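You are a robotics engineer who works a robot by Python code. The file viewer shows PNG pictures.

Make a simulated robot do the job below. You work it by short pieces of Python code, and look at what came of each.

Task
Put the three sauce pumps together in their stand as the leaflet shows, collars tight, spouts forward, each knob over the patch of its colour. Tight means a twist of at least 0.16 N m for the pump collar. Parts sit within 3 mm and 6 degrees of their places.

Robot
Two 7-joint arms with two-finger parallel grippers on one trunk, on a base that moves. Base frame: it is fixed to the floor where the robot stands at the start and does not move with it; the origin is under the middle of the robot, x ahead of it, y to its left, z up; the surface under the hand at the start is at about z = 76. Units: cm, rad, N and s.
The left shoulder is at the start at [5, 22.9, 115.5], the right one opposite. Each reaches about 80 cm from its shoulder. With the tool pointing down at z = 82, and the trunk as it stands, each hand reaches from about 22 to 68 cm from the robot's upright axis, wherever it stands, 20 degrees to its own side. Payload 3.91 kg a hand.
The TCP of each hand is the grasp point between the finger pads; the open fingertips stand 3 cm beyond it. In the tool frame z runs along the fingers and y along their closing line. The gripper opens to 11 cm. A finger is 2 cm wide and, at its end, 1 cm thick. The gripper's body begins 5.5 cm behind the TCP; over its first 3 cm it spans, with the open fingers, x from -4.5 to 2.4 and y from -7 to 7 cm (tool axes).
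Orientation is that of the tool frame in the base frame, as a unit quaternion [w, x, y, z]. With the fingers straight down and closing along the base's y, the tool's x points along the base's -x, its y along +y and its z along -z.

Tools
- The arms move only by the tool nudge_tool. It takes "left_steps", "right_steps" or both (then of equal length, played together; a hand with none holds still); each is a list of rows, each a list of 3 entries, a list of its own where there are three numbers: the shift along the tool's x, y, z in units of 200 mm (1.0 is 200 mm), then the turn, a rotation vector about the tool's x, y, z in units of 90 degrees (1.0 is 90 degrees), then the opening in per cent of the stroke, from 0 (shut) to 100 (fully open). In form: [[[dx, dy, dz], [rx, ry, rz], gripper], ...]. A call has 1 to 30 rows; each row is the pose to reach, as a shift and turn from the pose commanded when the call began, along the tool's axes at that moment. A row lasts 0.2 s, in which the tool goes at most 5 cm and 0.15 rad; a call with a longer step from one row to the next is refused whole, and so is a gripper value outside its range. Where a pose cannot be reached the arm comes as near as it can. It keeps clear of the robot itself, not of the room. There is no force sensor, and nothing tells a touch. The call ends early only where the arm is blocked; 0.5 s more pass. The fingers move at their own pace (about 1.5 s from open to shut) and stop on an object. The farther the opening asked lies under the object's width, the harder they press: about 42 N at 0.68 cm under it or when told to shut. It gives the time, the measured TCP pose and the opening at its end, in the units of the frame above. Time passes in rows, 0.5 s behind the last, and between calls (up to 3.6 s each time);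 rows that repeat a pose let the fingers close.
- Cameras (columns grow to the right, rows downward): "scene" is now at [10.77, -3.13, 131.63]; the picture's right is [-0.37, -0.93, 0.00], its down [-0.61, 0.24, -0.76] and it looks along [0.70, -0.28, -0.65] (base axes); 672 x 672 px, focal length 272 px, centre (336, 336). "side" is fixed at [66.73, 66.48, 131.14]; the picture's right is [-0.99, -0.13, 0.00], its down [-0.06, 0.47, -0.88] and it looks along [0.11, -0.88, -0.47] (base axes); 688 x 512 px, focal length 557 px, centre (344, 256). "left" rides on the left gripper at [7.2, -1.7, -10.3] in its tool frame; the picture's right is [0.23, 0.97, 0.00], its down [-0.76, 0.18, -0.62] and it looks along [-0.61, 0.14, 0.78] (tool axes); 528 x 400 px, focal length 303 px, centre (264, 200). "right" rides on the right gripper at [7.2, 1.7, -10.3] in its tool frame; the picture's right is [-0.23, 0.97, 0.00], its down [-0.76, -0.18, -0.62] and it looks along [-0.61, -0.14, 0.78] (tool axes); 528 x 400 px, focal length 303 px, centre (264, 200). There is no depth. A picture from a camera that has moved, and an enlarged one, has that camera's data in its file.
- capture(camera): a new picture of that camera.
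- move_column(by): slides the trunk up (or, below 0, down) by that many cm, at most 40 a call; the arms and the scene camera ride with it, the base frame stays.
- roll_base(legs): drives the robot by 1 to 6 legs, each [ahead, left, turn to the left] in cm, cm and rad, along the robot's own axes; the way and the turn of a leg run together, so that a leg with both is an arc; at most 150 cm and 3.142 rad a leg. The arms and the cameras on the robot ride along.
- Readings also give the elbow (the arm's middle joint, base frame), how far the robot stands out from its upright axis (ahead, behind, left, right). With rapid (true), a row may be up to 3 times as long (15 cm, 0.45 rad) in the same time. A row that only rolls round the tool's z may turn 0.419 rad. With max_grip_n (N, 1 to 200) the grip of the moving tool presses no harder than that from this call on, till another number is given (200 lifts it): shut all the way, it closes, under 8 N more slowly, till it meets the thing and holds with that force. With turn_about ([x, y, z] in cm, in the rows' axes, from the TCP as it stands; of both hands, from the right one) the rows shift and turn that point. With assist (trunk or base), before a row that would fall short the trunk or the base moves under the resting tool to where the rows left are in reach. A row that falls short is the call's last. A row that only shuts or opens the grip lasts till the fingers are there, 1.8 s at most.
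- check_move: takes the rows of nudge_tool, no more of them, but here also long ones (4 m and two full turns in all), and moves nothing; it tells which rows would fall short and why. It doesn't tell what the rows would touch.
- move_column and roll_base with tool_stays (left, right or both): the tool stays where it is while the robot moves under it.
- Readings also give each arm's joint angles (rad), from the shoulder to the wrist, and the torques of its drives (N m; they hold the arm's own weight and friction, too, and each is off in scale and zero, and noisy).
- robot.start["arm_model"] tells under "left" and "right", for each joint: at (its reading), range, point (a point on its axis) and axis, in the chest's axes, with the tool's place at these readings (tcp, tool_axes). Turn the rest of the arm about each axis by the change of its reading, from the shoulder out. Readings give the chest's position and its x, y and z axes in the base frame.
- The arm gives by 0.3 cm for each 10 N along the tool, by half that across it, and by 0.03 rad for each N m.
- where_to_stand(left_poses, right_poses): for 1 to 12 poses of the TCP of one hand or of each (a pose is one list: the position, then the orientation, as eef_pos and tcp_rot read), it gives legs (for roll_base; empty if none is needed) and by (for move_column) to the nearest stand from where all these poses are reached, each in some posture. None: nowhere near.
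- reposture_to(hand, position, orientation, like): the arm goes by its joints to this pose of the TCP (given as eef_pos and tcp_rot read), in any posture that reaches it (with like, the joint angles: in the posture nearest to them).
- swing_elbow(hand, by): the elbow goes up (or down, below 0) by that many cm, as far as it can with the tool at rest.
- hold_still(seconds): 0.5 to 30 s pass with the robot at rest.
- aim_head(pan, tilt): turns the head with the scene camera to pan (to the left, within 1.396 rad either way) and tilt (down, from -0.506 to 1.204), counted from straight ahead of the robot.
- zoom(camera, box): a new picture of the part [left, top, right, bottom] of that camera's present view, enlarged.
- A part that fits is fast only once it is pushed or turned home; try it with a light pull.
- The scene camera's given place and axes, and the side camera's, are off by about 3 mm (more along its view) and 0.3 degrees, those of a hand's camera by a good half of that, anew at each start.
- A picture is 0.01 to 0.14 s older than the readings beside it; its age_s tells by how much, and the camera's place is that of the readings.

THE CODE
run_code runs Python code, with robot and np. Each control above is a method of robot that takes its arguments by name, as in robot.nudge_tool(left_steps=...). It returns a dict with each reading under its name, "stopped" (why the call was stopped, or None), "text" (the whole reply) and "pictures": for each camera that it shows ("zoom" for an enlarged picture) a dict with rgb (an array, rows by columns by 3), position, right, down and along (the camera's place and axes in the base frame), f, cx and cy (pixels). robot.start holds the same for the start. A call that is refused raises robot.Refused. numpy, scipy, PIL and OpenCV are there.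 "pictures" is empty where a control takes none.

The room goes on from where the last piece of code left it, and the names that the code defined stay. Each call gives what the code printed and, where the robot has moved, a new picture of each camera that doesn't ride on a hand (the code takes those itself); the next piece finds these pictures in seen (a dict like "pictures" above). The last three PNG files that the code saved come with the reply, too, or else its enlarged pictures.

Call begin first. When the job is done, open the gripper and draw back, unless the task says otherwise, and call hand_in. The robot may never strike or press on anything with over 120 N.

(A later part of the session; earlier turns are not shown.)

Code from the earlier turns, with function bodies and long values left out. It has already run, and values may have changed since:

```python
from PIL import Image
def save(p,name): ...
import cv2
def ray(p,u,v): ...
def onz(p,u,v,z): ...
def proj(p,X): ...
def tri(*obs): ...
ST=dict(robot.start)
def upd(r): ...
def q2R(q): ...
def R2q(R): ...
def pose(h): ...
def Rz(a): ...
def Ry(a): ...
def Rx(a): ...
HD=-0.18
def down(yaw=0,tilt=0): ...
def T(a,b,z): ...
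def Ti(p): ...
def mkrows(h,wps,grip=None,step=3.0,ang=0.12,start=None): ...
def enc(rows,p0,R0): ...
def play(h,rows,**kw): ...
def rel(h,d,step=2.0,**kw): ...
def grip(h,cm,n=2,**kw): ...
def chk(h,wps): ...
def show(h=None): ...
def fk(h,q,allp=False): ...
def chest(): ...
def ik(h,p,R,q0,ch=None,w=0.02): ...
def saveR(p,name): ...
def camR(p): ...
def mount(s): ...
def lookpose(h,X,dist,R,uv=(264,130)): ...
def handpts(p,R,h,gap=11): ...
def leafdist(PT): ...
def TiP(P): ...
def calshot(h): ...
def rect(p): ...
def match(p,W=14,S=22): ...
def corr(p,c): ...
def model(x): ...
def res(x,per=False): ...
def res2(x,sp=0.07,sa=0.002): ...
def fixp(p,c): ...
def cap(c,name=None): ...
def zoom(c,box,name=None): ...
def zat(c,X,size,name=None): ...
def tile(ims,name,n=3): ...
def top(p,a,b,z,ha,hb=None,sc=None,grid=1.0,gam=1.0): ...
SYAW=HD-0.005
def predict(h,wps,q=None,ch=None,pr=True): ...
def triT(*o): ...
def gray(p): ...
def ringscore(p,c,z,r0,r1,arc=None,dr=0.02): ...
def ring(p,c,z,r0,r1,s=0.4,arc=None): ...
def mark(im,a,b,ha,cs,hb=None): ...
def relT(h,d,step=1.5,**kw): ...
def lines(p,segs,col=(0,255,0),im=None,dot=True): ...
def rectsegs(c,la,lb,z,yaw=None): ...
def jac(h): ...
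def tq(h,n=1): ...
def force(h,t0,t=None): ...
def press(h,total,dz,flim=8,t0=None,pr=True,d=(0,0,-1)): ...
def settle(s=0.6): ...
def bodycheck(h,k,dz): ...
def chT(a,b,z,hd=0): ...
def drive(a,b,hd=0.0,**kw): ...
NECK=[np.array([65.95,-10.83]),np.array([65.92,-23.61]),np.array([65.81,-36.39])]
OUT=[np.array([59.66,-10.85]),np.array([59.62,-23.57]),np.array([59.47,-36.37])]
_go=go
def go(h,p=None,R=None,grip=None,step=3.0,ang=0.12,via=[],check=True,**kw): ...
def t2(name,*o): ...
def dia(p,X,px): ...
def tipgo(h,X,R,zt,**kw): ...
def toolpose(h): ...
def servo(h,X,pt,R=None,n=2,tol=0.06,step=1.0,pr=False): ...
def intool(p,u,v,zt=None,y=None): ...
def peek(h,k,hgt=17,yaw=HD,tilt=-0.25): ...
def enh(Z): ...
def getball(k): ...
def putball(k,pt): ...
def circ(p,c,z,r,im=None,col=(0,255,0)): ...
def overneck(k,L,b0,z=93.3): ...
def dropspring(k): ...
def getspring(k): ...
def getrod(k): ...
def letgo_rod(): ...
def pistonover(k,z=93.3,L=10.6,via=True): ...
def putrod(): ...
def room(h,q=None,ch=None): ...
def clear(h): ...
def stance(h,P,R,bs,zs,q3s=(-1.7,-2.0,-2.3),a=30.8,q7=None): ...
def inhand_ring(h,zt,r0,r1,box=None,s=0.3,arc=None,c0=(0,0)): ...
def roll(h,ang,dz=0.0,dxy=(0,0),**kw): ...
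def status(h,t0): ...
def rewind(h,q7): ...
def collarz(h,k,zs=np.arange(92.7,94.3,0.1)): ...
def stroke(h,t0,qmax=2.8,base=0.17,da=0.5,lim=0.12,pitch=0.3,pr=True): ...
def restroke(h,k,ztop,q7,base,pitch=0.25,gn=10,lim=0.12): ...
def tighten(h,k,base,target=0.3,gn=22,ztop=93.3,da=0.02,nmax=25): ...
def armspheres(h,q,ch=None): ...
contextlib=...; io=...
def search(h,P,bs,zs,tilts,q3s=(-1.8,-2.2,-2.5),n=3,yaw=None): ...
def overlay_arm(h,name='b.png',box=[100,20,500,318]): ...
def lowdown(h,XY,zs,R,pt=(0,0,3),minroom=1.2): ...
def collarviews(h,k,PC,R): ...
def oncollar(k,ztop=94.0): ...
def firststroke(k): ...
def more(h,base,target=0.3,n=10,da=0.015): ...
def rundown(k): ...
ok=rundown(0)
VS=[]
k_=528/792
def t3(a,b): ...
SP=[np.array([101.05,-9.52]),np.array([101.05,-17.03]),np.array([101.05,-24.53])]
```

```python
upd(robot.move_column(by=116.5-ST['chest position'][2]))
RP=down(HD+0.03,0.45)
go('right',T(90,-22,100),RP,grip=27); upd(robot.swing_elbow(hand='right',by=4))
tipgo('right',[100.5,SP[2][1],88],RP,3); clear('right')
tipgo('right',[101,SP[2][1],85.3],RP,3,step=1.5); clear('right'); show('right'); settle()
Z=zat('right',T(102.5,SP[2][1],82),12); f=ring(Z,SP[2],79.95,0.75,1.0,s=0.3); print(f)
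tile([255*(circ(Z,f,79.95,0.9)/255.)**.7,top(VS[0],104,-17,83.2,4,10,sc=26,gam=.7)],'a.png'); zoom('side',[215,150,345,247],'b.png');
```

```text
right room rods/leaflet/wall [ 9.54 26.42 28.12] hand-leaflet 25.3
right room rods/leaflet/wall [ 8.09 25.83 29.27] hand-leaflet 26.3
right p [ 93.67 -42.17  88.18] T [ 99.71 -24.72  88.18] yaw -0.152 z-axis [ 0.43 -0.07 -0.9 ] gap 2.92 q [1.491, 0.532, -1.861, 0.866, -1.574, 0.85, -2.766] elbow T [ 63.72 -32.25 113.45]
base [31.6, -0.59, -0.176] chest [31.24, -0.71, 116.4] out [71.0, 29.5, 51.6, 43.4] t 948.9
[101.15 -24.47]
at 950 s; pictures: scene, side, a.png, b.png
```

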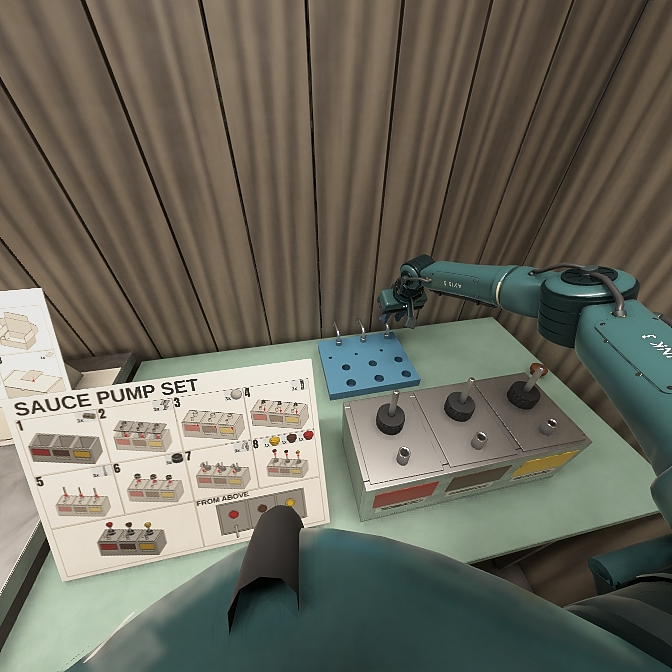

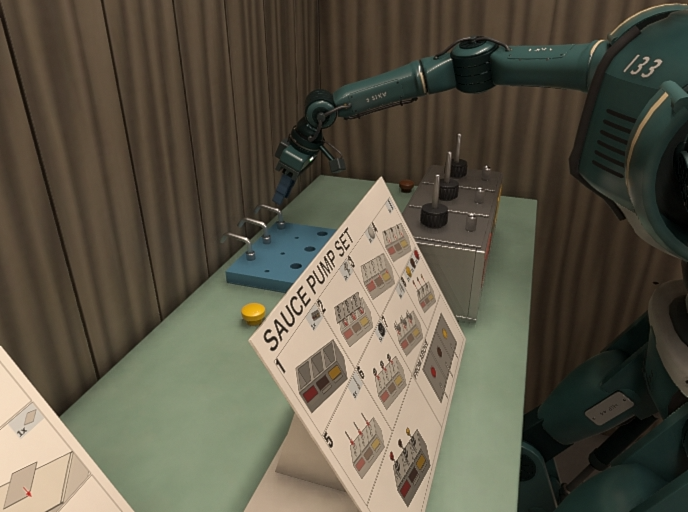

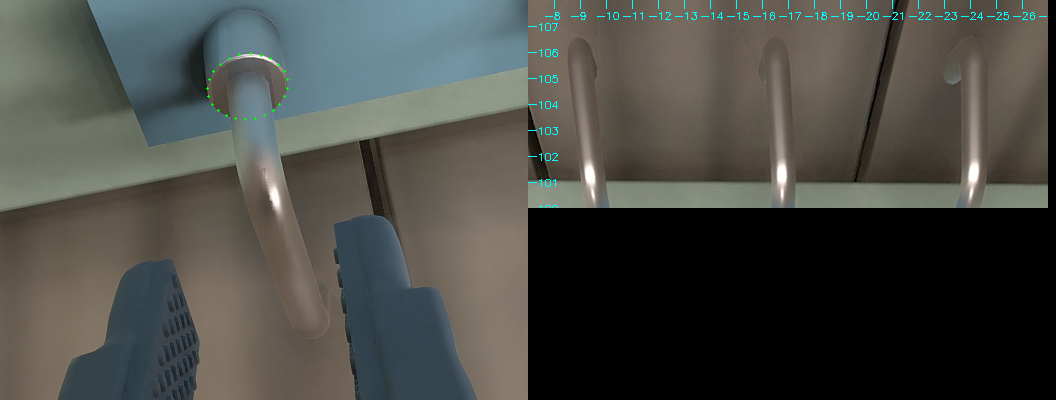

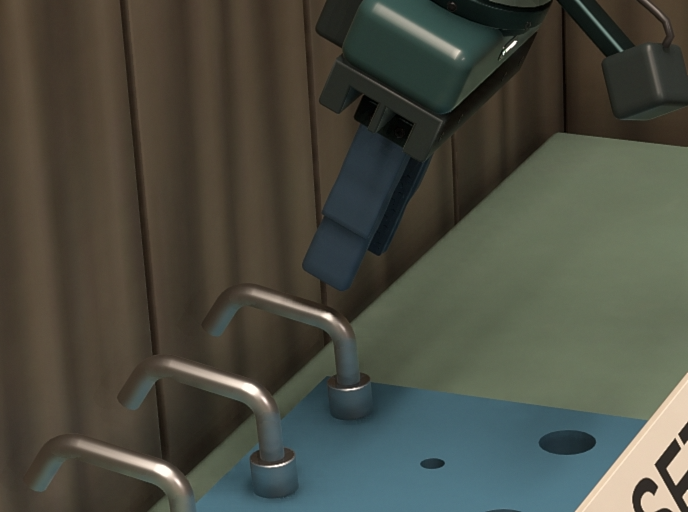

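```python
RP=down(HD+0.045,0.45)
def getspout(k,b):
    G=np.array([102.15,b+0.08,80.85])
    print(servo('right',G+[0,0,2.0],[0,0,3],RP,n=2)); clear('right'); assert room('right').min()>3
    print(servo('right',G,[0,0,3],RP,n=2)); clear('right')
    Za=zoom('right',[176,70,352,203]); Sa=zoom('side',[220,180,320,255])
    print('gap',grip('right',0,n=3,max_grip_n=40)); settle(); Zb=zoom('right',[176,70,352,203]); Sb=zoom('side',[220,180,320,255])
    t0=tq('right'); d,F=press('right',1.0,0.5,flim=12,t0=t0,d=(0,0,1)); 
    assert d>0.9
    relT('right',[0,0,2.8],step=0.7); settle(); Zc=zoom('right',[176,70,352,203]); Sc=zoom('side',[220,170,320,245]); print(ST['right_finger_gap'])
    tile([255*(i['rgb']/255.)**.7 for i in(Za,Zb,Zc)],'a.png'); tile([Sb,Sc],'b.png'); return Zb,Zc,Sc
Zb,Zc,Sc=getspout(2,-24.47)
```

```text
[0.06 0.06 0.05]
right room rods/leaflet/wall [ 6.59 24.67 31.76] hand-leaflet 27.6
[-0.01 -0.   -0.03]
right room rods/leaflet/wall [ 4.95 24.   32.67] hand-leaflet 28.3
gap 0.83
0.50 [100.92 -24.48  83.98] [-0.06  0.68  0.13 -0.22 -0.05 -0.13]
1.00 [100.8  -24.39  84.47] [ 0.96  0.37 -0.95 -0.05  0.06 -0.04]
0.83
at 957 s; pictures: scene, side, a.png, b.png
```

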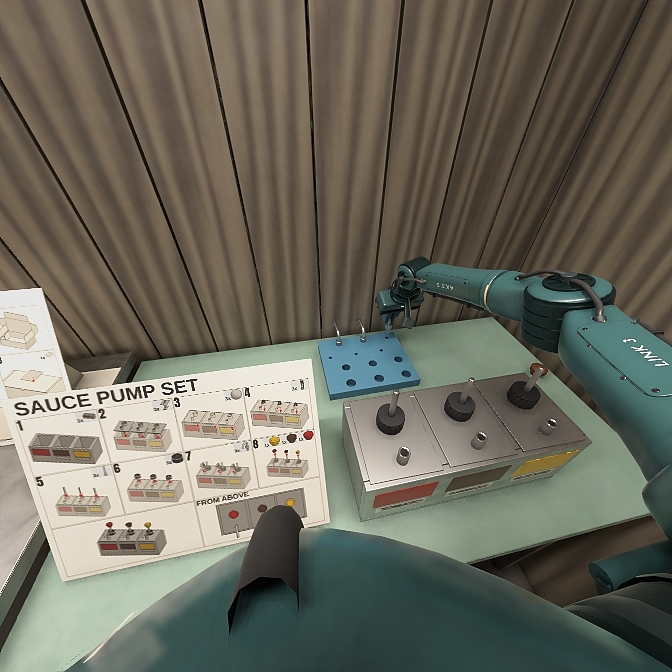

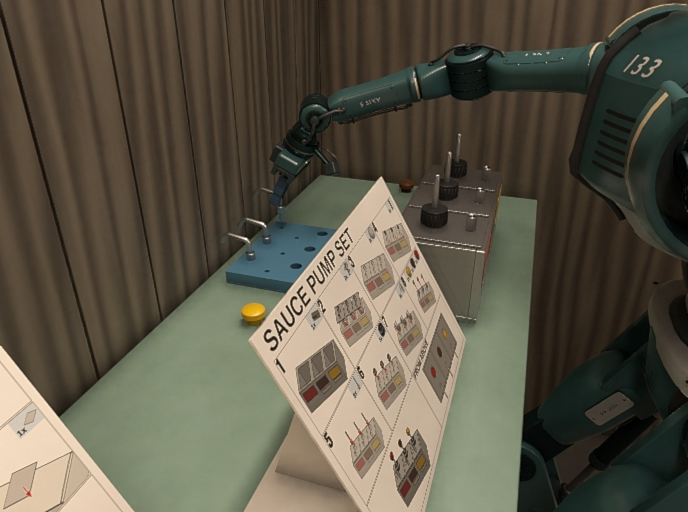

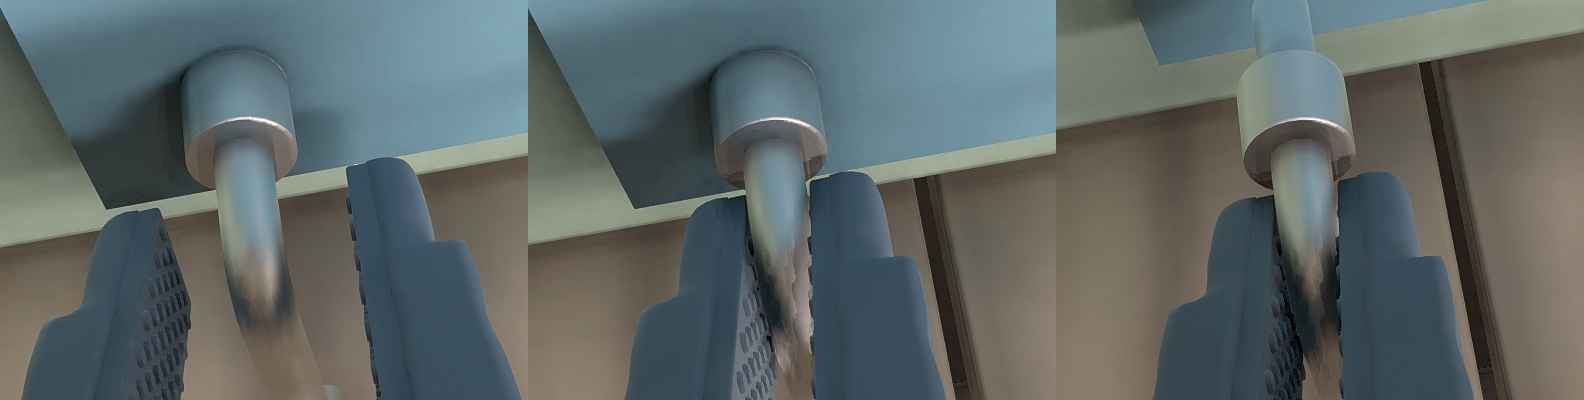

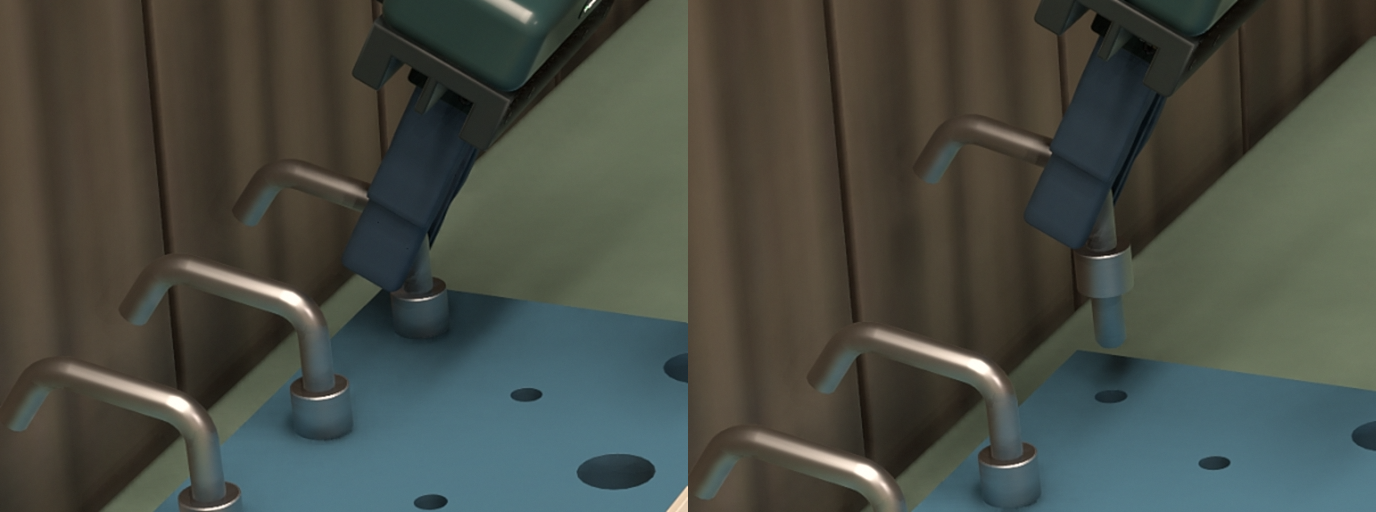

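```python
def spoutpose(Zb,k,b):
    f=ring(Zb,[101.12,b],79.95,0.78,0.98,s=0.25,arc=(np.pi*.25,np.pi*1.75)); tp,tR=Zb['tool']; PF=tR.T@(T(*f,79.95)-tp); ax=tR.T@np.array([0,0,-1.]); print('ferrule',f,PF,ax)
    ax[1]=0; ax/=np.linalg.norm(ax); PF[1]*=0.5
    return PF,ax,PF+3.4*ax
PF,AXS,PS=spoutpose(Zb,2,-24.47)
def carryspout(k):
    tilt=np.arctan2(AXS[0],AXS[2]); RO=down(SYAW-np.pi,tilt); print('tilt',tilt,RO@AXS)
    p,R=pose('right'); b=Ti(p)[1]
    go('right',T(94,b,97),RP,step=2); go('right',T(82,b,109),down(HD-0.6,0.3)); go('right',T(76,(b+OUT[k][1])/2,111),down(HD-1.8,0.3))
    go('right',T(*OUT[k],103)-RO@PS,RO); go('right',T(*OUT[k],96)-RO@PS,RO,step=2); show('right'); clear('right'); return RO
RO=carryspout(2)
def spoutviews(k):
    settle(); S1=zat('side',T(*OUT[k],95),10); C1=zat('scene',T(*OUT[k],95),10); H1=zat('right',T(*OUT[k],94),7); tp,tR=H1['tool']; e=Ti(tp+tR@PS); f=Ti(tp+tR@PF)
    o=ring(H1,OUT[k],92.8,0.45,0.98,s=0.25,arc=(-np.pi*.7,np.pi*.7)); print('tip',e,'outlet',o,'d',o-e[:2])
    im=circ(H1,o,92.8,.9); im=circ(H1,e,e[2],.45,im,(255,0,255)); im=circ(H1,f,f[2],.9,im,(255,0,255))
    Image.fromarray((255*(im/255.)**.7).astype(np.uint8)).resize((1056,800),Image.BICUBIC).save('a.png'); tile([S1,C1],'b.png'); return S1,C1,H1
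print(servo('right',[*OUT[2],93.4],PS,RO,n=3)); S1,C1,H1=spoutviews(2)
```

```text
ferrule [101.13 -24.5 ] [ 1.3  -0.02  3.28] [0.44 0.   0.9 ]
tilt 0.45722888015192753 [-0.  0. -1.]
Traceback (most recent call last):
  File "code103", line 12, in <module>
    RO=carryspout(2)
  File "code103", line 11, in carryspout
    go('right',T(*OUT[k],103)-RO@PS,RO); go('right',T(*OUT[k],96)-RO@PS,RO,step=2); show('right'); clear('right'); return RO
    ~~^^^^^^^^^^^^^^^^^^^^^^^^^^^^^^^^^
  File "code49", line 8, in go
    if 'every row is in reach' not in t: raise RuntimeError('not moved: '+t)
                                         ^^^^^^^^^^^^^^^^^^^^^^^^^^^^^^^^^^^
RuntimeError: not moved: right hand would fall short: row 1 (row 1: joint 3, 6 at its end (1 is at the shoulder); short by 1.5 cm and 0.105 rad; another posture of the arm reaches the last pose; with assist the robot looks for a place from which the rows are in reach)
at 963 s; pictures: scene, side
```

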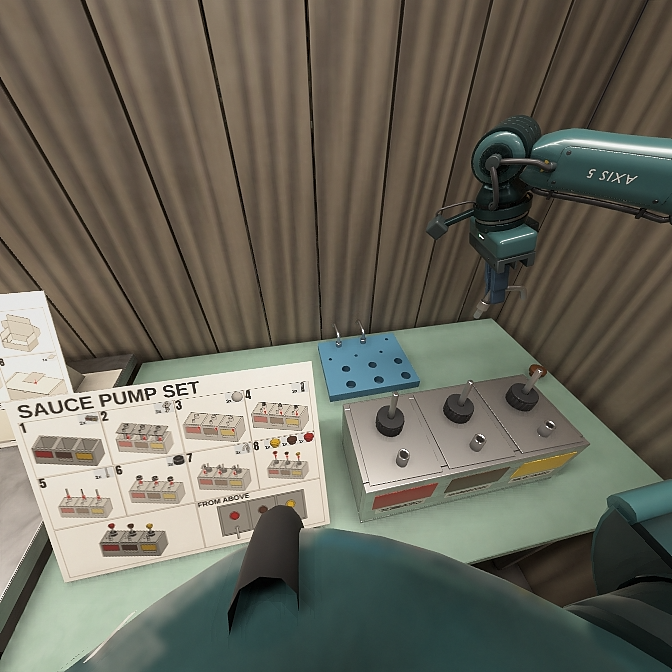

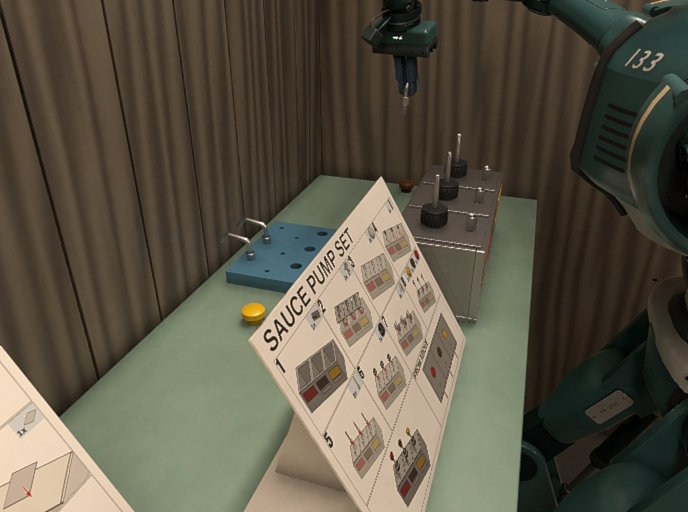

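```python
upd(robot.move_column(by=10,tool_stays='right')); show('right')
tilt=np.arctan2(AXS[0],AXS[2]); RO=down(SYAW-np.pi,tilt); k=2
print(chk('right',[(T(*OUT[k],103)-RO@PS,RO),(T(*OUT[k],90.8)-RO@PS,RO)]))
predict('right',[(T(*OUT[k],103)-RO@PS,RO)]); predict('right',[(T(*OUT[k],103)-RO@PS,RO),(T(*OUT[k],90.8)-RO@PS,RO)])
go('right',T(*OUT[k],103)-RO@PS,RO); go('right',T(*OUT[k],96)-RO@PS,RO,step=2); show('right'); clear('right')
def spoutviews(k):
    settle(); S1=zat('side',T(*OUT[k],95),10); C1=zat('scene',T(*OUT[k],95),10); H1=zat('right',T(*OUT[k],94),7); tp,tR=H1['tool']; e=Ti(tp+tR@PS); f=Ti(tp+tR@PF)
    o=ring(H1,OUT[k],92.8,0.45,0.98,s=0.25,arc=(-np.pi*.7,np.pi*.7)); print('tip',e,'outlet',o,'d',o-e[:2])
    im=circ(H1,o,92.8,.9); im=circ(H1,e,e[2],.45,im,(255,0,255)); im=circ(H1,f,f[2],.9,im,(255,0,255))
    Image.fromarray((255*(im/255.)**.7).astype(np.uint8)).resize((1056,800),Image.BICUBIC).save('a.png'); tile([S1,C1],'b.png'); return S1,C1,H1
print(servo('right',[*OUT[2],93.5],PS,RO,n=3)); S1,C1,H1=spoutviews(2)
```

```text
right p [ 69.2  -43.39 110.73] T [ 75.85 -30.3  110.73] yaw -1.974 z-axis [-0.12 -0.27 -0.96] gap 0.83 q [1.969, 0.984, -2.028, 1.763, -1.553, 1.66, -0.627] elbow T [ 53.02 -42.92 133.34]
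base [31.6, -0.59, -0.176] chest [31.24, -0.82, 126.85] out [51.6, 29.5, 51.7, 54.8] t 964.7
every row is in reach
right q [ 2.07  1.47 -2.09  1.97 -1.31  1.93  0.53] err 0.00 elbow [ 40.75 -48.76 128.29] min b -55.8 leaflet 25.4
right q [ 1.82  1.38 -2.25  1.89 -1.44  1.54  0.47] err 0.00 elbow [ 43.56 -48.21 127.46] min b -55.8 leaflet 25.4
right p [ 52.38 -46.64 102.7 ] T [ 59.88 -36.51 102.7 ] yaw 2.955 z-axis [-0.43  0.08 -0.9 ] gap 0.83 q [1.852, 1.44, -2.115, 1.937, -1.417, 1.716, 0.49] elbow T [ 42.16 -48.55 127.57]
base [31.6, -0.59, -0.176] chest [31.27, -0.73, 126.99] out [46.5, 29.5, 51.7, 59.6] t 968.9
right room rods/leaflet/wall [10.59 35.34 12.79] hand-leaflet 31.9
[-0.05  0.12 -0.04]
tip [ 59.45 -36.3   93.45] outlet [ 59.3  -36.32] d [-0.15 -0.02]
at 971 s; pictures: scene, side, a.png, b.png
```

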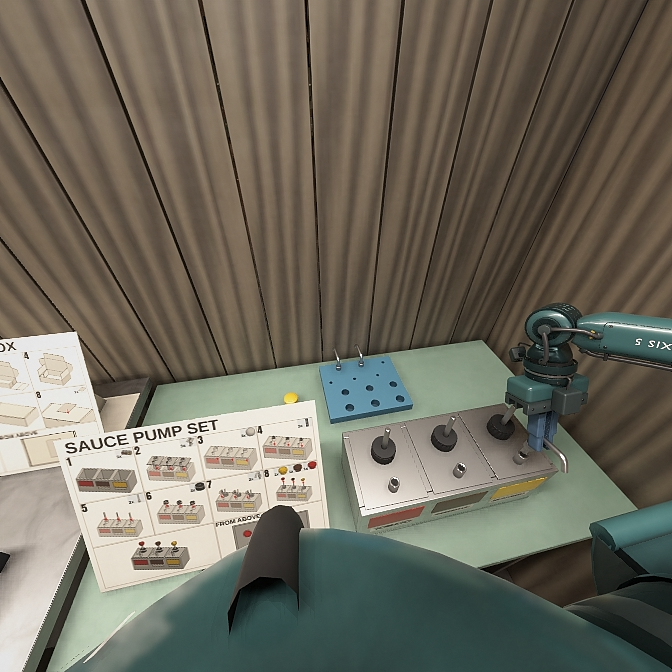

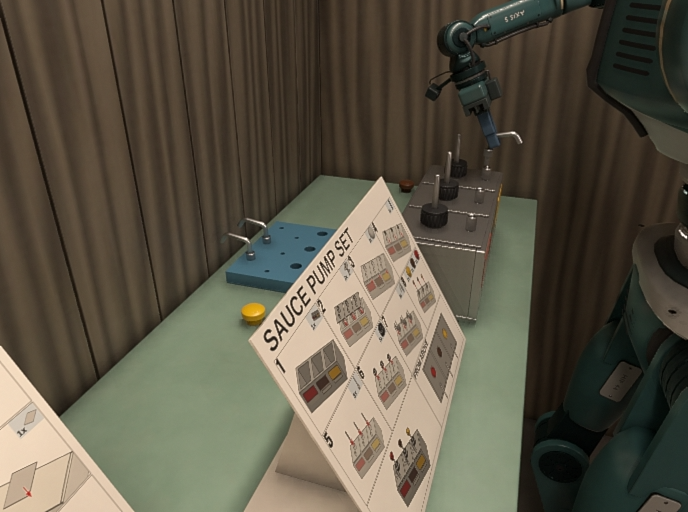

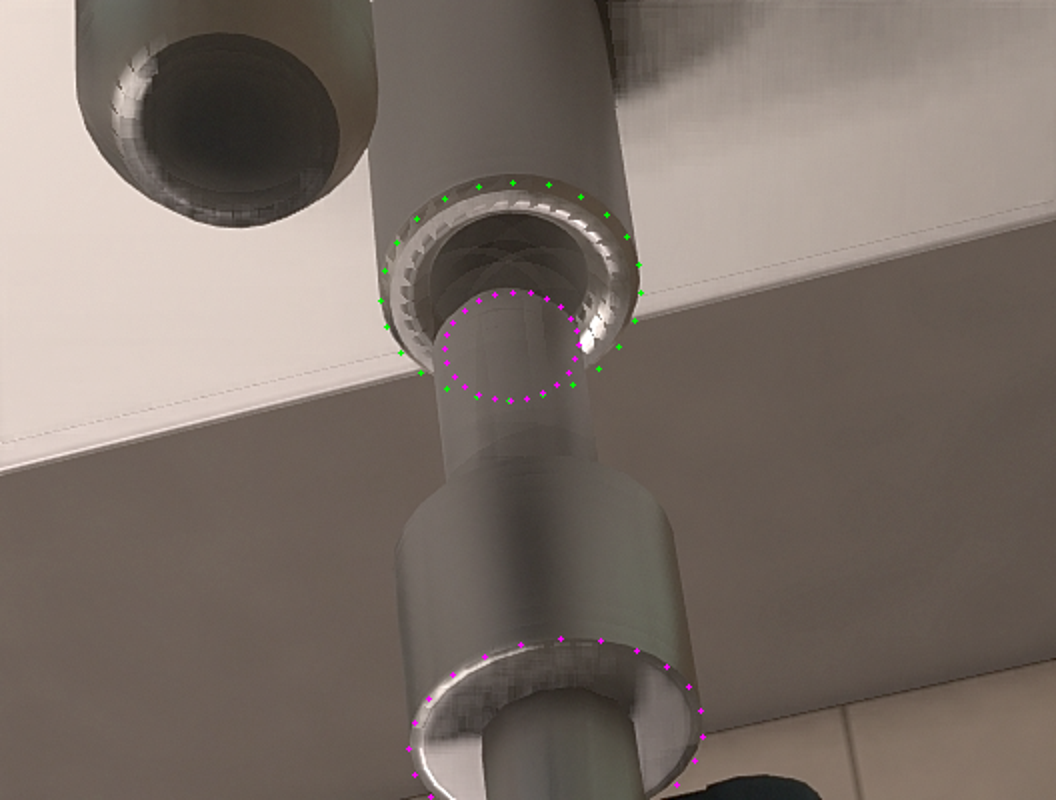

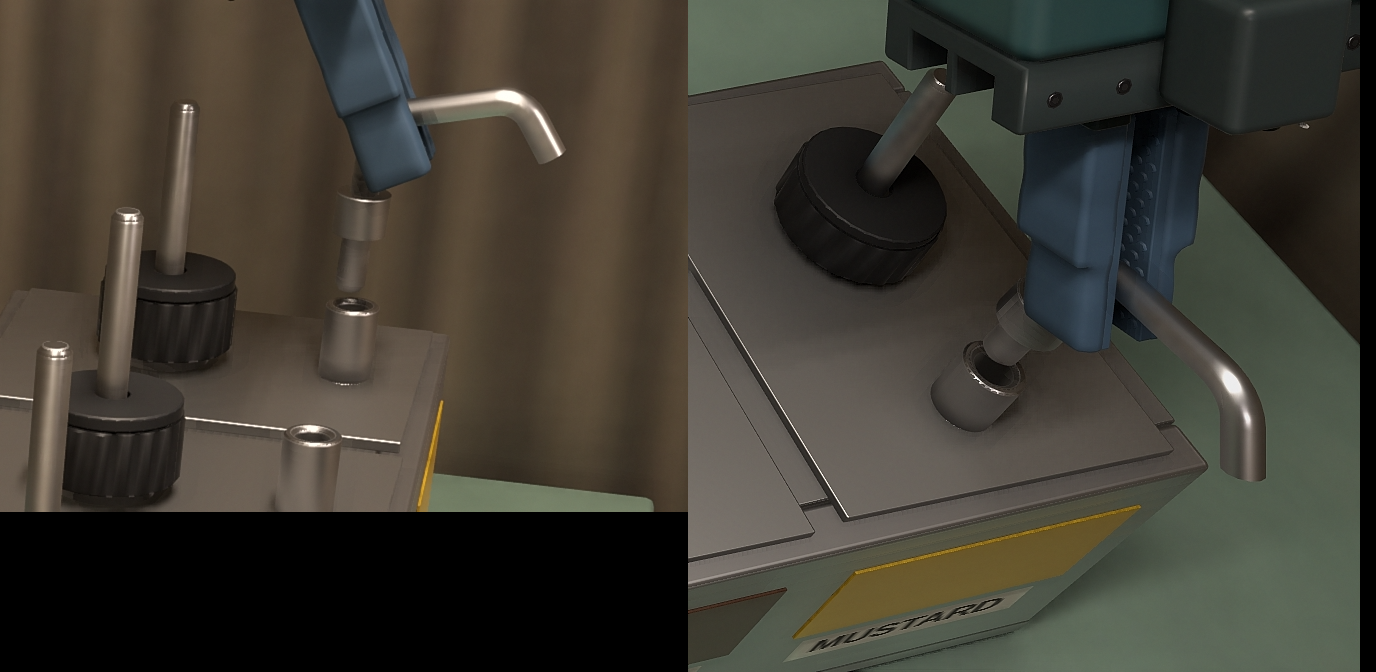

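```python
def bigcrop(S,box,k=4,lo=30,hi=150):
    a=S['rgb'][box[1]:box[3],box[0]:box[2]].astype(float); a=np.clip((a-lo)/(hi-lo),0,1)*255
    return cv2.resize(a.astype(np.uint8),None,fx=k,fy=k,interpolation=cv2.INTER_CUBIC)
Image.fromarray(bigcrop(S1,[290,170,430,390],4,40,130)).save('a.png')
print(proj(S1,T(*OUT[2],92.8)),proj(S1,T(*OUT[2],96.85)),proj(S1,T(*OUT[2],90.3)))
```

```text
[337.72 318.66] [351.8  204.77] [329.25 387.11]
at 971 s; pictures: a.png
```

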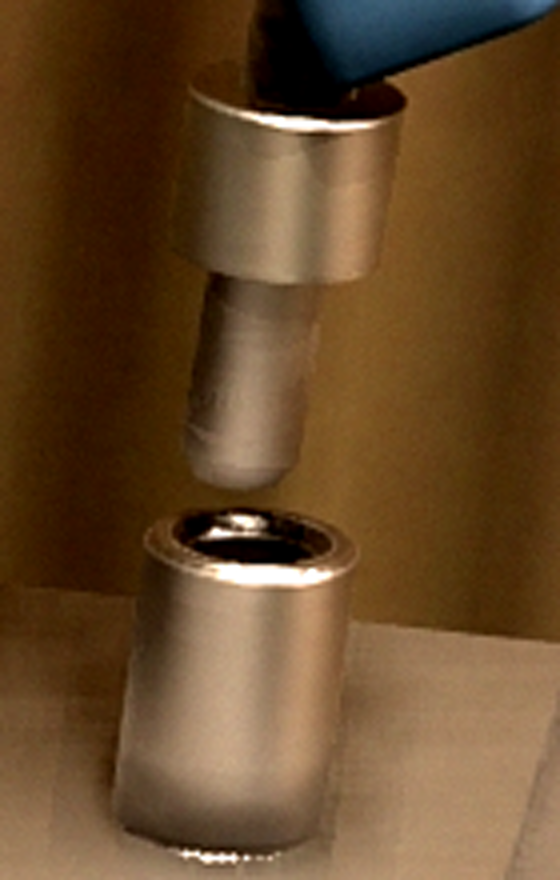

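```python
def turn_at(h,pt,dR,d=(0,0,0)):
    p,R=pose(h); X=p+R@np.array(pt); R2=dR@R; return _go(h,X+T(*d)-R2@np.array(pt),R2,step=1.0)
RO2=down(SYAW-np.pi,tilt+0.033)
turn_at('right',PS,RO2@RO.T,(-0.17,0,0)); settle(); S2=zat('side',T(*OUT[2],95),10)
t0=tq('right',2); d,F=press('right',2.0,0.25,flim=10,t0=t0); S3=zat('side',T(*OUT[2],95),10)
tile([bigcrop(s,[290,170,430,390],3,40,130) for s in(S2,S3)],'a.png')
```

```text
0.25 [ 59.63 -36.36 100.17] [-0.64  0.6   1.3  -0.13 -0.16  0.03]
0.50 [ 59.72 -36.32  99.94] [-0.23  0.42  1.21 -0.07 -0.08  0.  ]
0.75 [ 59.72 -36.35  99.7 ] [-1.93 -0.71  1.9   0.13 -0.42 -0.09]
1.00 [ 59.79 -36.42  99.46] [-1.17 -0.73  1.71  0.09 -0.26 -0.08]
1.25 [ 59.69 -36.24  99.17] [-2.07 -0.58  1.81  0.06 -0.46 -0.05]
1.50 [ 59.74 -36.36  98.95] [-1.42 -0.38  1.51  0.08 -0.3  -0.05]
1.75 [ 59.73 -36.34  98.83] [-0.24 -0.06  1.14  0.   -0.09 -0.  ]
2.00 [ 59.63 -36.24  98.21] [-0.87 -0.16  1.44  0.05 -0.21 -0.04]
at 978 s; pictures: scene, side, a.png
```

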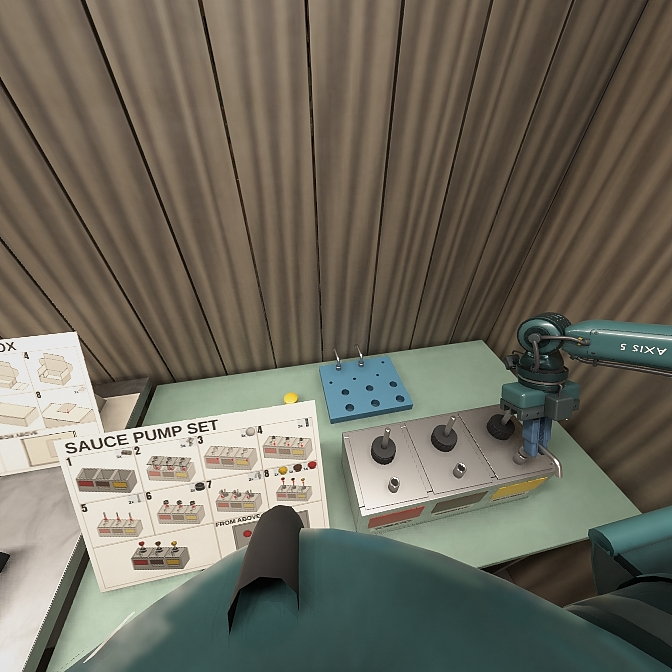

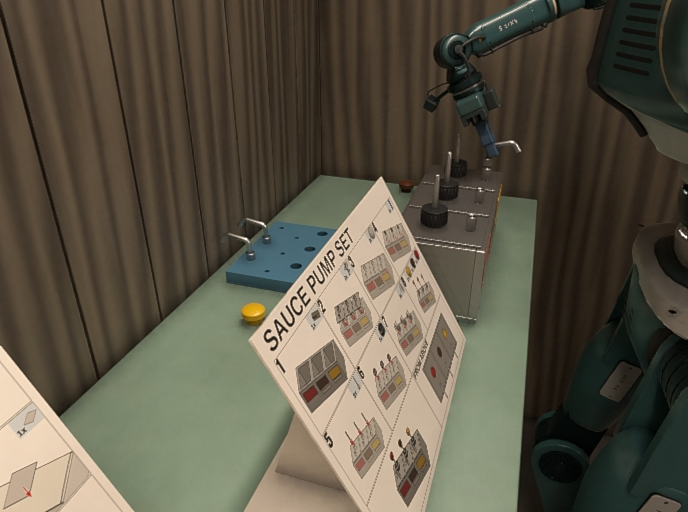

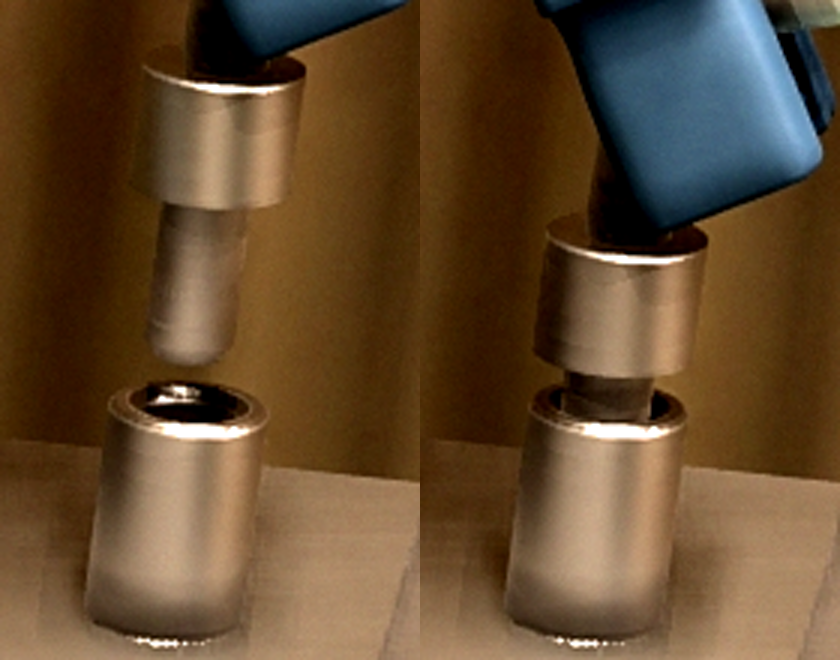

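```python
CL=np.array([(0,0),(0,2.2),(0.3,2.8),(0.9,3.1),(4.3,3.65),(4.9,3.45),(5.75,2.0)])
def spoutline(k,zf,yaw=0.0,off=(0,0)):
    u=np.array([-np.cos(SYAW-HD+yaw),-np.sin(SYAW-HD+yaw)]); P=[T(*(OUT[k]+off+u*s),zf+z) for s,z in CL]; return [(P[i],P[i+1]) for i in range(len(P)-1)]
def shifted(p,X,uv):
    "picture with its centre nudged so that X falls on uv"
    q=dict(p); d=np.array(uv)-proj(p,X); q['cx']=p['cx']+d[0]; q['cy']=p['cy']+d[1]; return q
tp,tR=toolpose('right'); zf=(tp+tR@PF)[2]; print(zf)
C=zat('scene',T(OUT[2][0]-2,OUT[2][1],95),10); im=lines(C,spoutline(2,zf)); im=circ(C,OUT[2],90.3,0.9,im,(255,0,255)); Image.fromarray(im).save('a.png')
H=cap('right'); im=lines(H,spoutline(2,zf)); Image.fromarray((255*(im/255.)**.7).astype(np.uint8)).resize((1056,800),Image.BICUBIC).save('b.png')
```

```text
94.86094746871497
at 978 s; pictures: a.png, b.png
```

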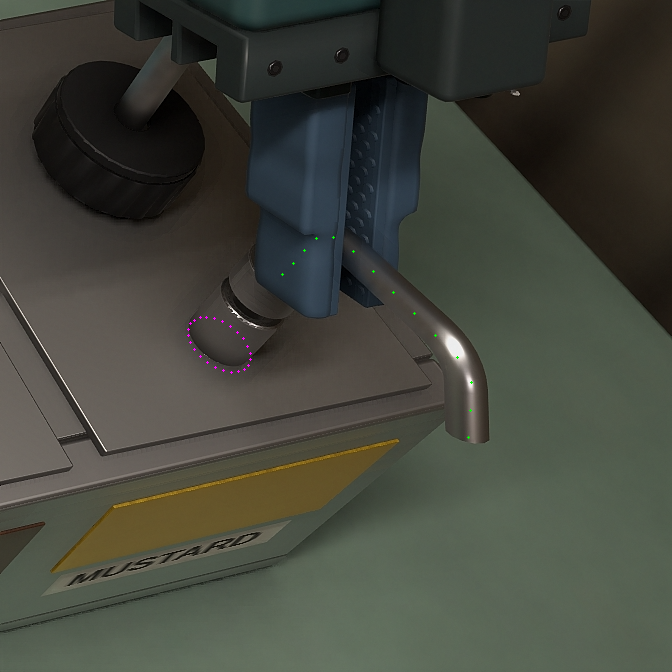

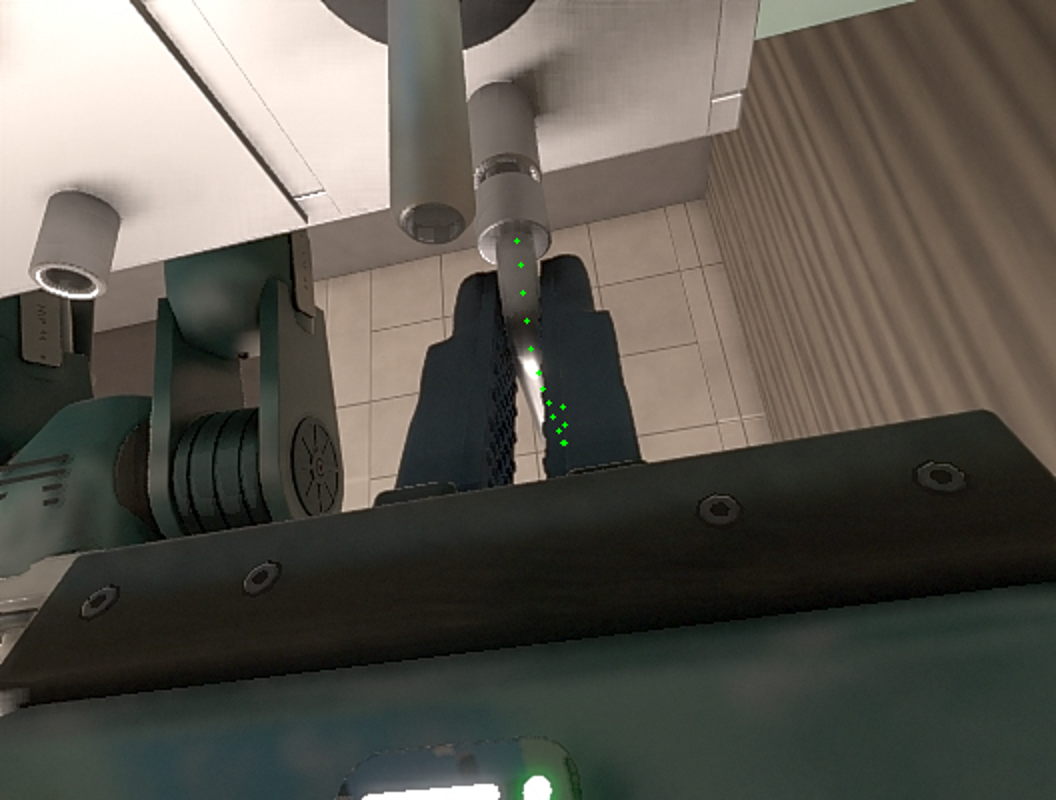

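```python
d,F=press('right',1.8,0.15,flim=24,t0=t0); S4=zat('side',T(*OUT[2],95),10)
tp,tR=toolpose('right'); print(Ti(tp+tR@PF))
tile([bigcrop(S4,[290,170,430,390],3,40,130),S4['rgb']],'a.png')
```

```text
0.15 [ 59.75 -36.22  98.29] [-1.01 -0.21  1.64  0.04 -0.26 -0.02]
0.30 [ 59.73 -36.32  98.13] [-1.05 -0.07  1.71  0.01 -0.26 -0.03]
0.45 [ 59.77 -36.33  97.95] [-1.14 -0.08  1.77  0.01 -0.28 -0.01]
0.60 [ 59.75 -36.27  97.91] [-0.7   0.18  1.34 -0.01 -0.16 -0.01]
0.75 [ 59.76 -36.26  97.91] [-1.69 -0.59  8.02 -0.   -0.23  0.01]
0.90 [ 59.76 -36.25  97.9 ] [-2.27 -0.86 10.8  -0.07 -0.21  0.03]
1.05 [ 59.77 -36.22  97.9 ] [-3.03 -1.4  16.   -0.14 -0.15  0.03]
1.20 [ 59.77 -36.21  97.9 ] [-3.66 -2.03 19.22 -0.13 -0.14  0.03]
1.35 [ 59.77 -36.21  97.9 ] [-4.36 -2.27 21.71 -0.2  -0.21  0.02]
1.50 [ 59.76 -36.27  97.84] [-4.98 -3.12 27.15 -0.26 -0.14 -0.02]
[ 59.3  -36.3   94.29]
at 982 s; pictures: scene, side, a.png
```

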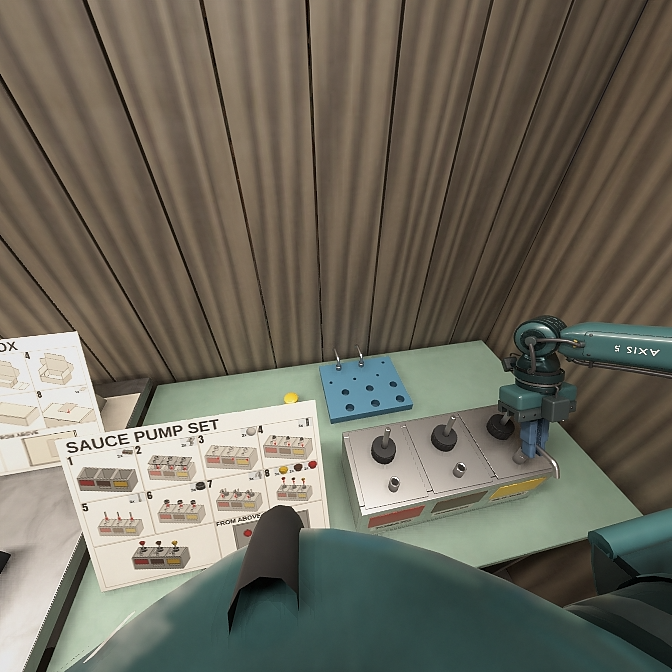

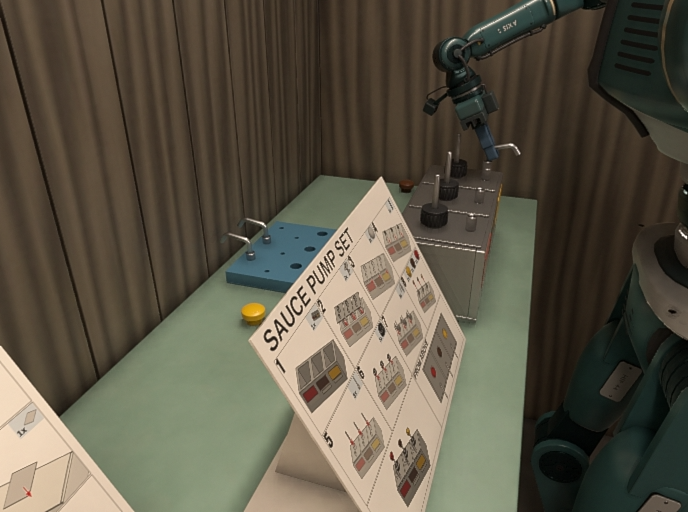

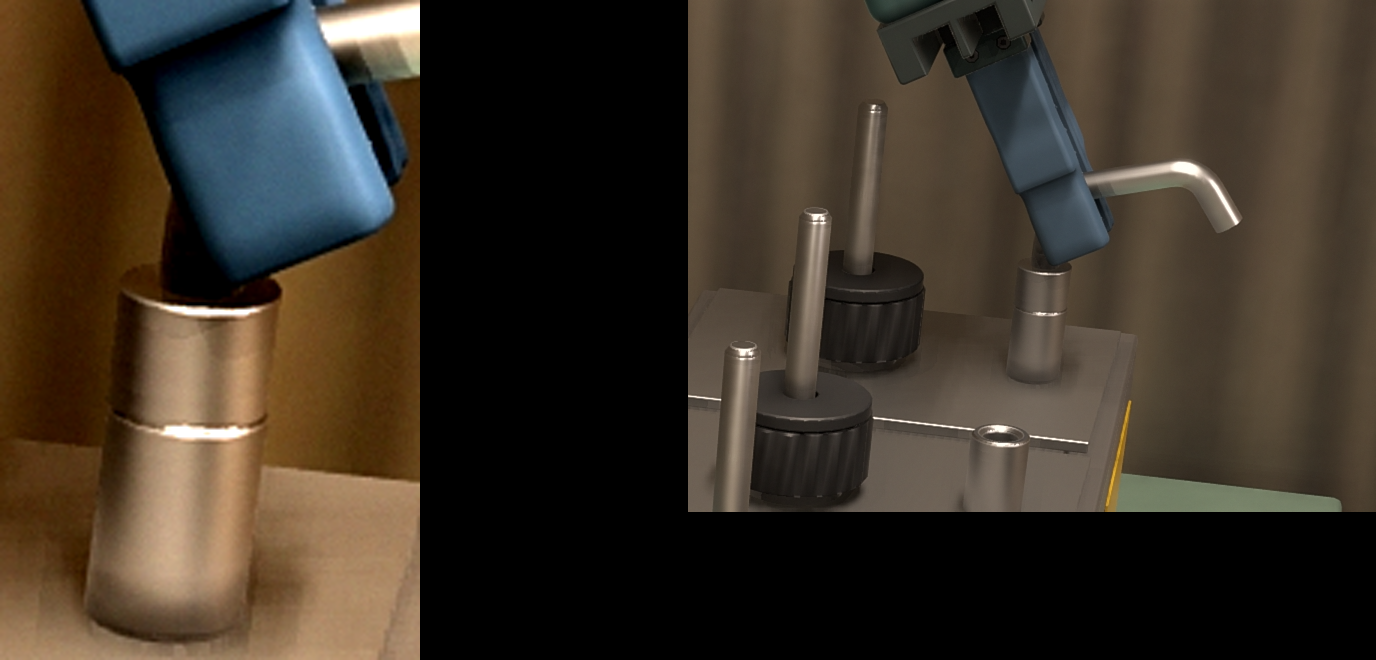

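```python
import inspect
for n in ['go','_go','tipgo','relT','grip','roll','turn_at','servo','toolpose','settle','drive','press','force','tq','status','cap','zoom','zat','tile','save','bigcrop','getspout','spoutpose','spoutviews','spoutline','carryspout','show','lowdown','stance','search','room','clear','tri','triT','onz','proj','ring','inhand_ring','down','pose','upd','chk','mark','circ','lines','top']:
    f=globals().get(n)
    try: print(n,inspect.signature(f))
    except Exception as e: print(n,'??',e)
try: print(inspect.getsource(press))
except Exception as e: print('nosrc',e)
status()
print(force('right',t0) if True else '')
```

```text
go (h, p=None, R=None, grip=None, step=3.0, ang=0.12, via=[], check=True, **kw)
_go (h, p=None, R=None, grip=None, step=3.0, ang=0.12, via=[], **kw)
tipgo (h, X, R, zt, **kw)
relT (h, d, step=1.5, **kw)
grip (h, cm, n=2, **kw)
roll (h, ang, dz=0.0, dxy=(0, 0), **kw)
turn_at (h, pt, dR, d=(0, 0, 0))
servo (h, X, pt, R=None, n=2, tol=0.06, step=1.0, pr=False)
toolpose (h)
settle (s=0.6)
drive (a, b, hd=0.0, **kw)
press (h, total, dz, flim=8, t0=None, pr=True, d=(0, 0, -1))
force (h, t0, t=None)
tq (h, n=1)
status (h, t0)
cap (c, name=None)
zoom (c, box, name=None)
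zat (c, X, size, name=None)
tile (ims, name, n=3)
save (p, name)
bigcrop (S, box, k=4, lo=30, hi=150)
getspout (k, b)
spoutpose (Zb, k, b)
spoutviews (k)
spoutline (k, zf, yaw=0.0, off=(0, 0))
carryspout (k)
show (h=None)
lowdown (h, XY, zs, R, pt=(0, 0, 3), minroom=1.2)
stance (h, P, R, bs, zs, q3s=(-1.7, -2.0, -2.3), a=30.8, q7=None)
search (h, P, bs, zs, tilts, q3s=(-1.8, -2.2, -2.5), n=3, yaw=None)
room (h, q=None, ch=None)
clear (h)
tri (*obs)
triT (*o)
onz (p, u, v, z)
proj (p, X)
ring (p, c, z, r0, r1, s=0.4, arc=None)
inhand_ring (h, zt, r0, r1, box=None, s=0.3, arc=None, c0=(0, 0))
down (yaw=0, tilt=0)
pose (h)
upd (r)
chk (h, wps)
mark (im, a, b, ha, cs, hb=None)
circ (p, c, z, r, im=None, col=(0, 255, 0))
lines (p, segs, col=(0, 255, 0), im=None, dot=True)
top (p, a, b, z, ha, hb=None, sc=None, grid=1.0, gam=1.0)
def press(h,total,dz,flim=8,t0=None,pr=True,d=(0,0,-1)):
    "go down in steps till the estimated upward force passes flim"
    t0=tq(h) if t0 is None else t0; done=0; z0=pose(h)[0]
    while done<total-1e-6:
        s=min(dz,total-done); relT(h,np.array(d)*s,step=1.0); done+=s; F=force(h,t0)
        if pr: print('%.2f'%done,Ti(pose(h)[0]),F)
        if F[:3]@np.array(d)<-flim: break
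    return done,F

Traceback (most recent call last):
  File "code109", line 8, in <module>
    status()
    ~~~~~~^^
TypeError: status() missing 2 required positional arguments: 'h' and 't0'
at 982 s; pictures: none, as the robot has not moved
```

```python
status('right',t0)
S0=zat('side',T(*OUT[2],92),10)
Ss=[S0]
for i in range(9):
    relT('right',[0,0,0.15],step=1.0); F=status('right',t0)
    if F[2]<-6: break
    if i in (5,): Ss.append(zat('side',T(*OUT[2],92),10))
Ss.append(zat('side',T(*OUT[2],92),10))
tile([bigcrop(s,[194,130,494,380],k=1.7) for s in Ss],'a.png')
```

```text
q7 0.47  tau7 -0.04 pos [ 59.76 -36.27  97.84] F [-4.98 -3.12 27.15] gap 0.83
q7 0.47  tau7 0.06 pos [ 59.76 -36.27  97.84] F [-0.45 -2.26 19.41] gap 0.83
q7 0.47  tau7 0.05 pos [ 59.76 -36.28  97.85] F [-0.3  -1.53 15.51] gap 0.83
q7 0.47  tau7 0.02 pos [ 59.76 -36.28  97.85] F [ 0.86 -0.8  10.83] gap 0.83
q7 0.47  tau7 0.04 pos [ 59.76 -36.28  97.85] F [ 2.   -0.18  5.25] gap 0.83
q7 0.47  tau7 0.05 pos [ 59.75 -36.28  97.85] F [2.38 0.17 2.32] gap 0.83
q7 0.47  tau7 0.06 pos [ 59.75 -36.3   97.86] F [ 2.91  0.64 -1.28] gap 0.83
q7 0.47  tau7 0.11 pos [ 59.66 -36.24  98.06] F [ 2.34  0.64 -1.82] gap 0.83
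q7 0.47  tau7 0.12 pos [ 59.72 -36.37  98.07] F [ 1.31  0.44 -1.14] gap 0.83
q7 0.47  tau7 0.13 pos [ 59.78 -36.32  98.36] F [ 2.18  0.41 -1.69] gap 0.83
at 986 s; pictures: scene, side, a.png
```

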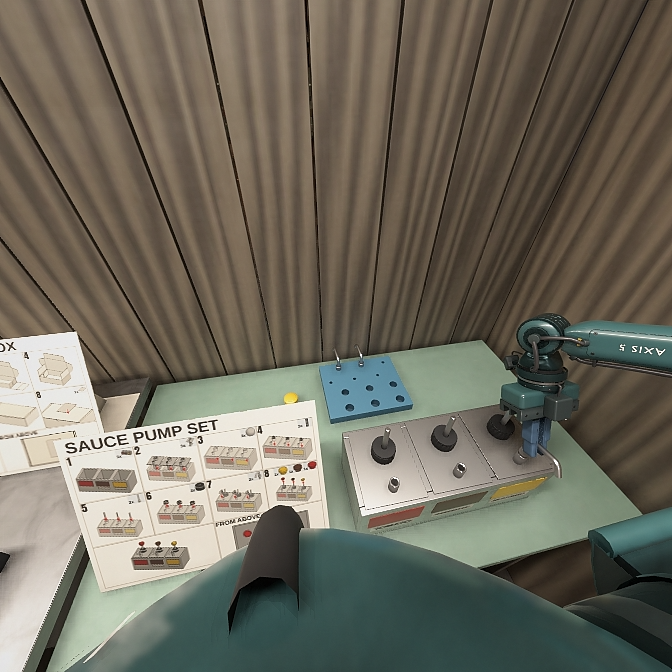

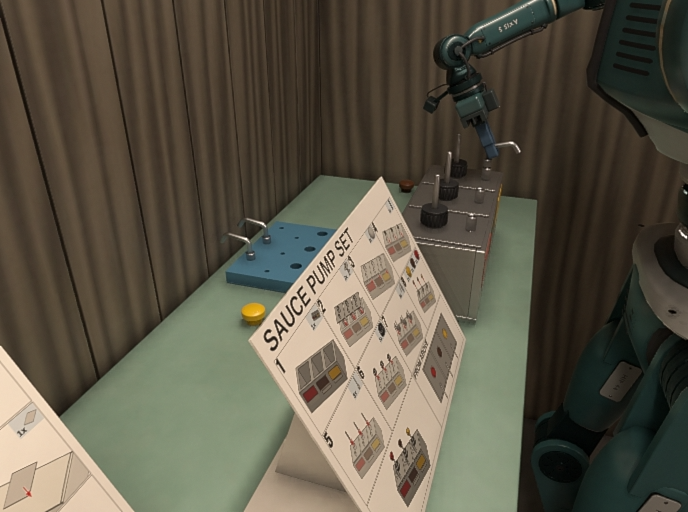

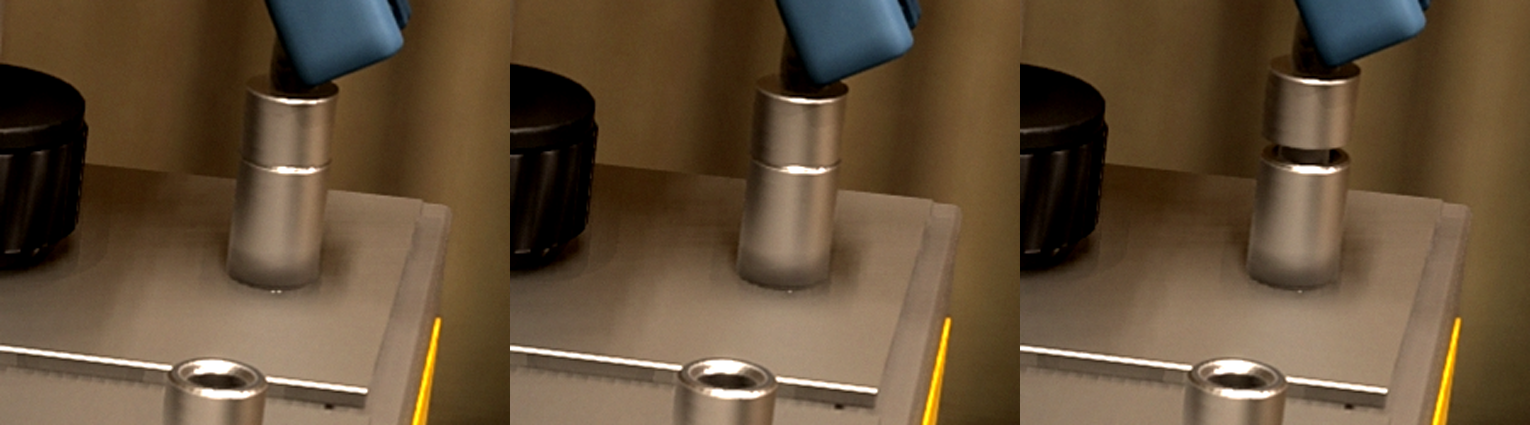

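```python
Z1=zoom('scene',[200,425,325,550]); Z2=zoom('scene',[125,465,245,585])
Z3=zoom('side',[370,260,470,400])
save(Z1,'a.png'); save(Z2,'b.png'); save(Z3,'c.png'); print(Z1['rgb'].shape)
```

```text
(672, 672, 3)
at 986 s; pictures: a.png, b.png, c.png
```

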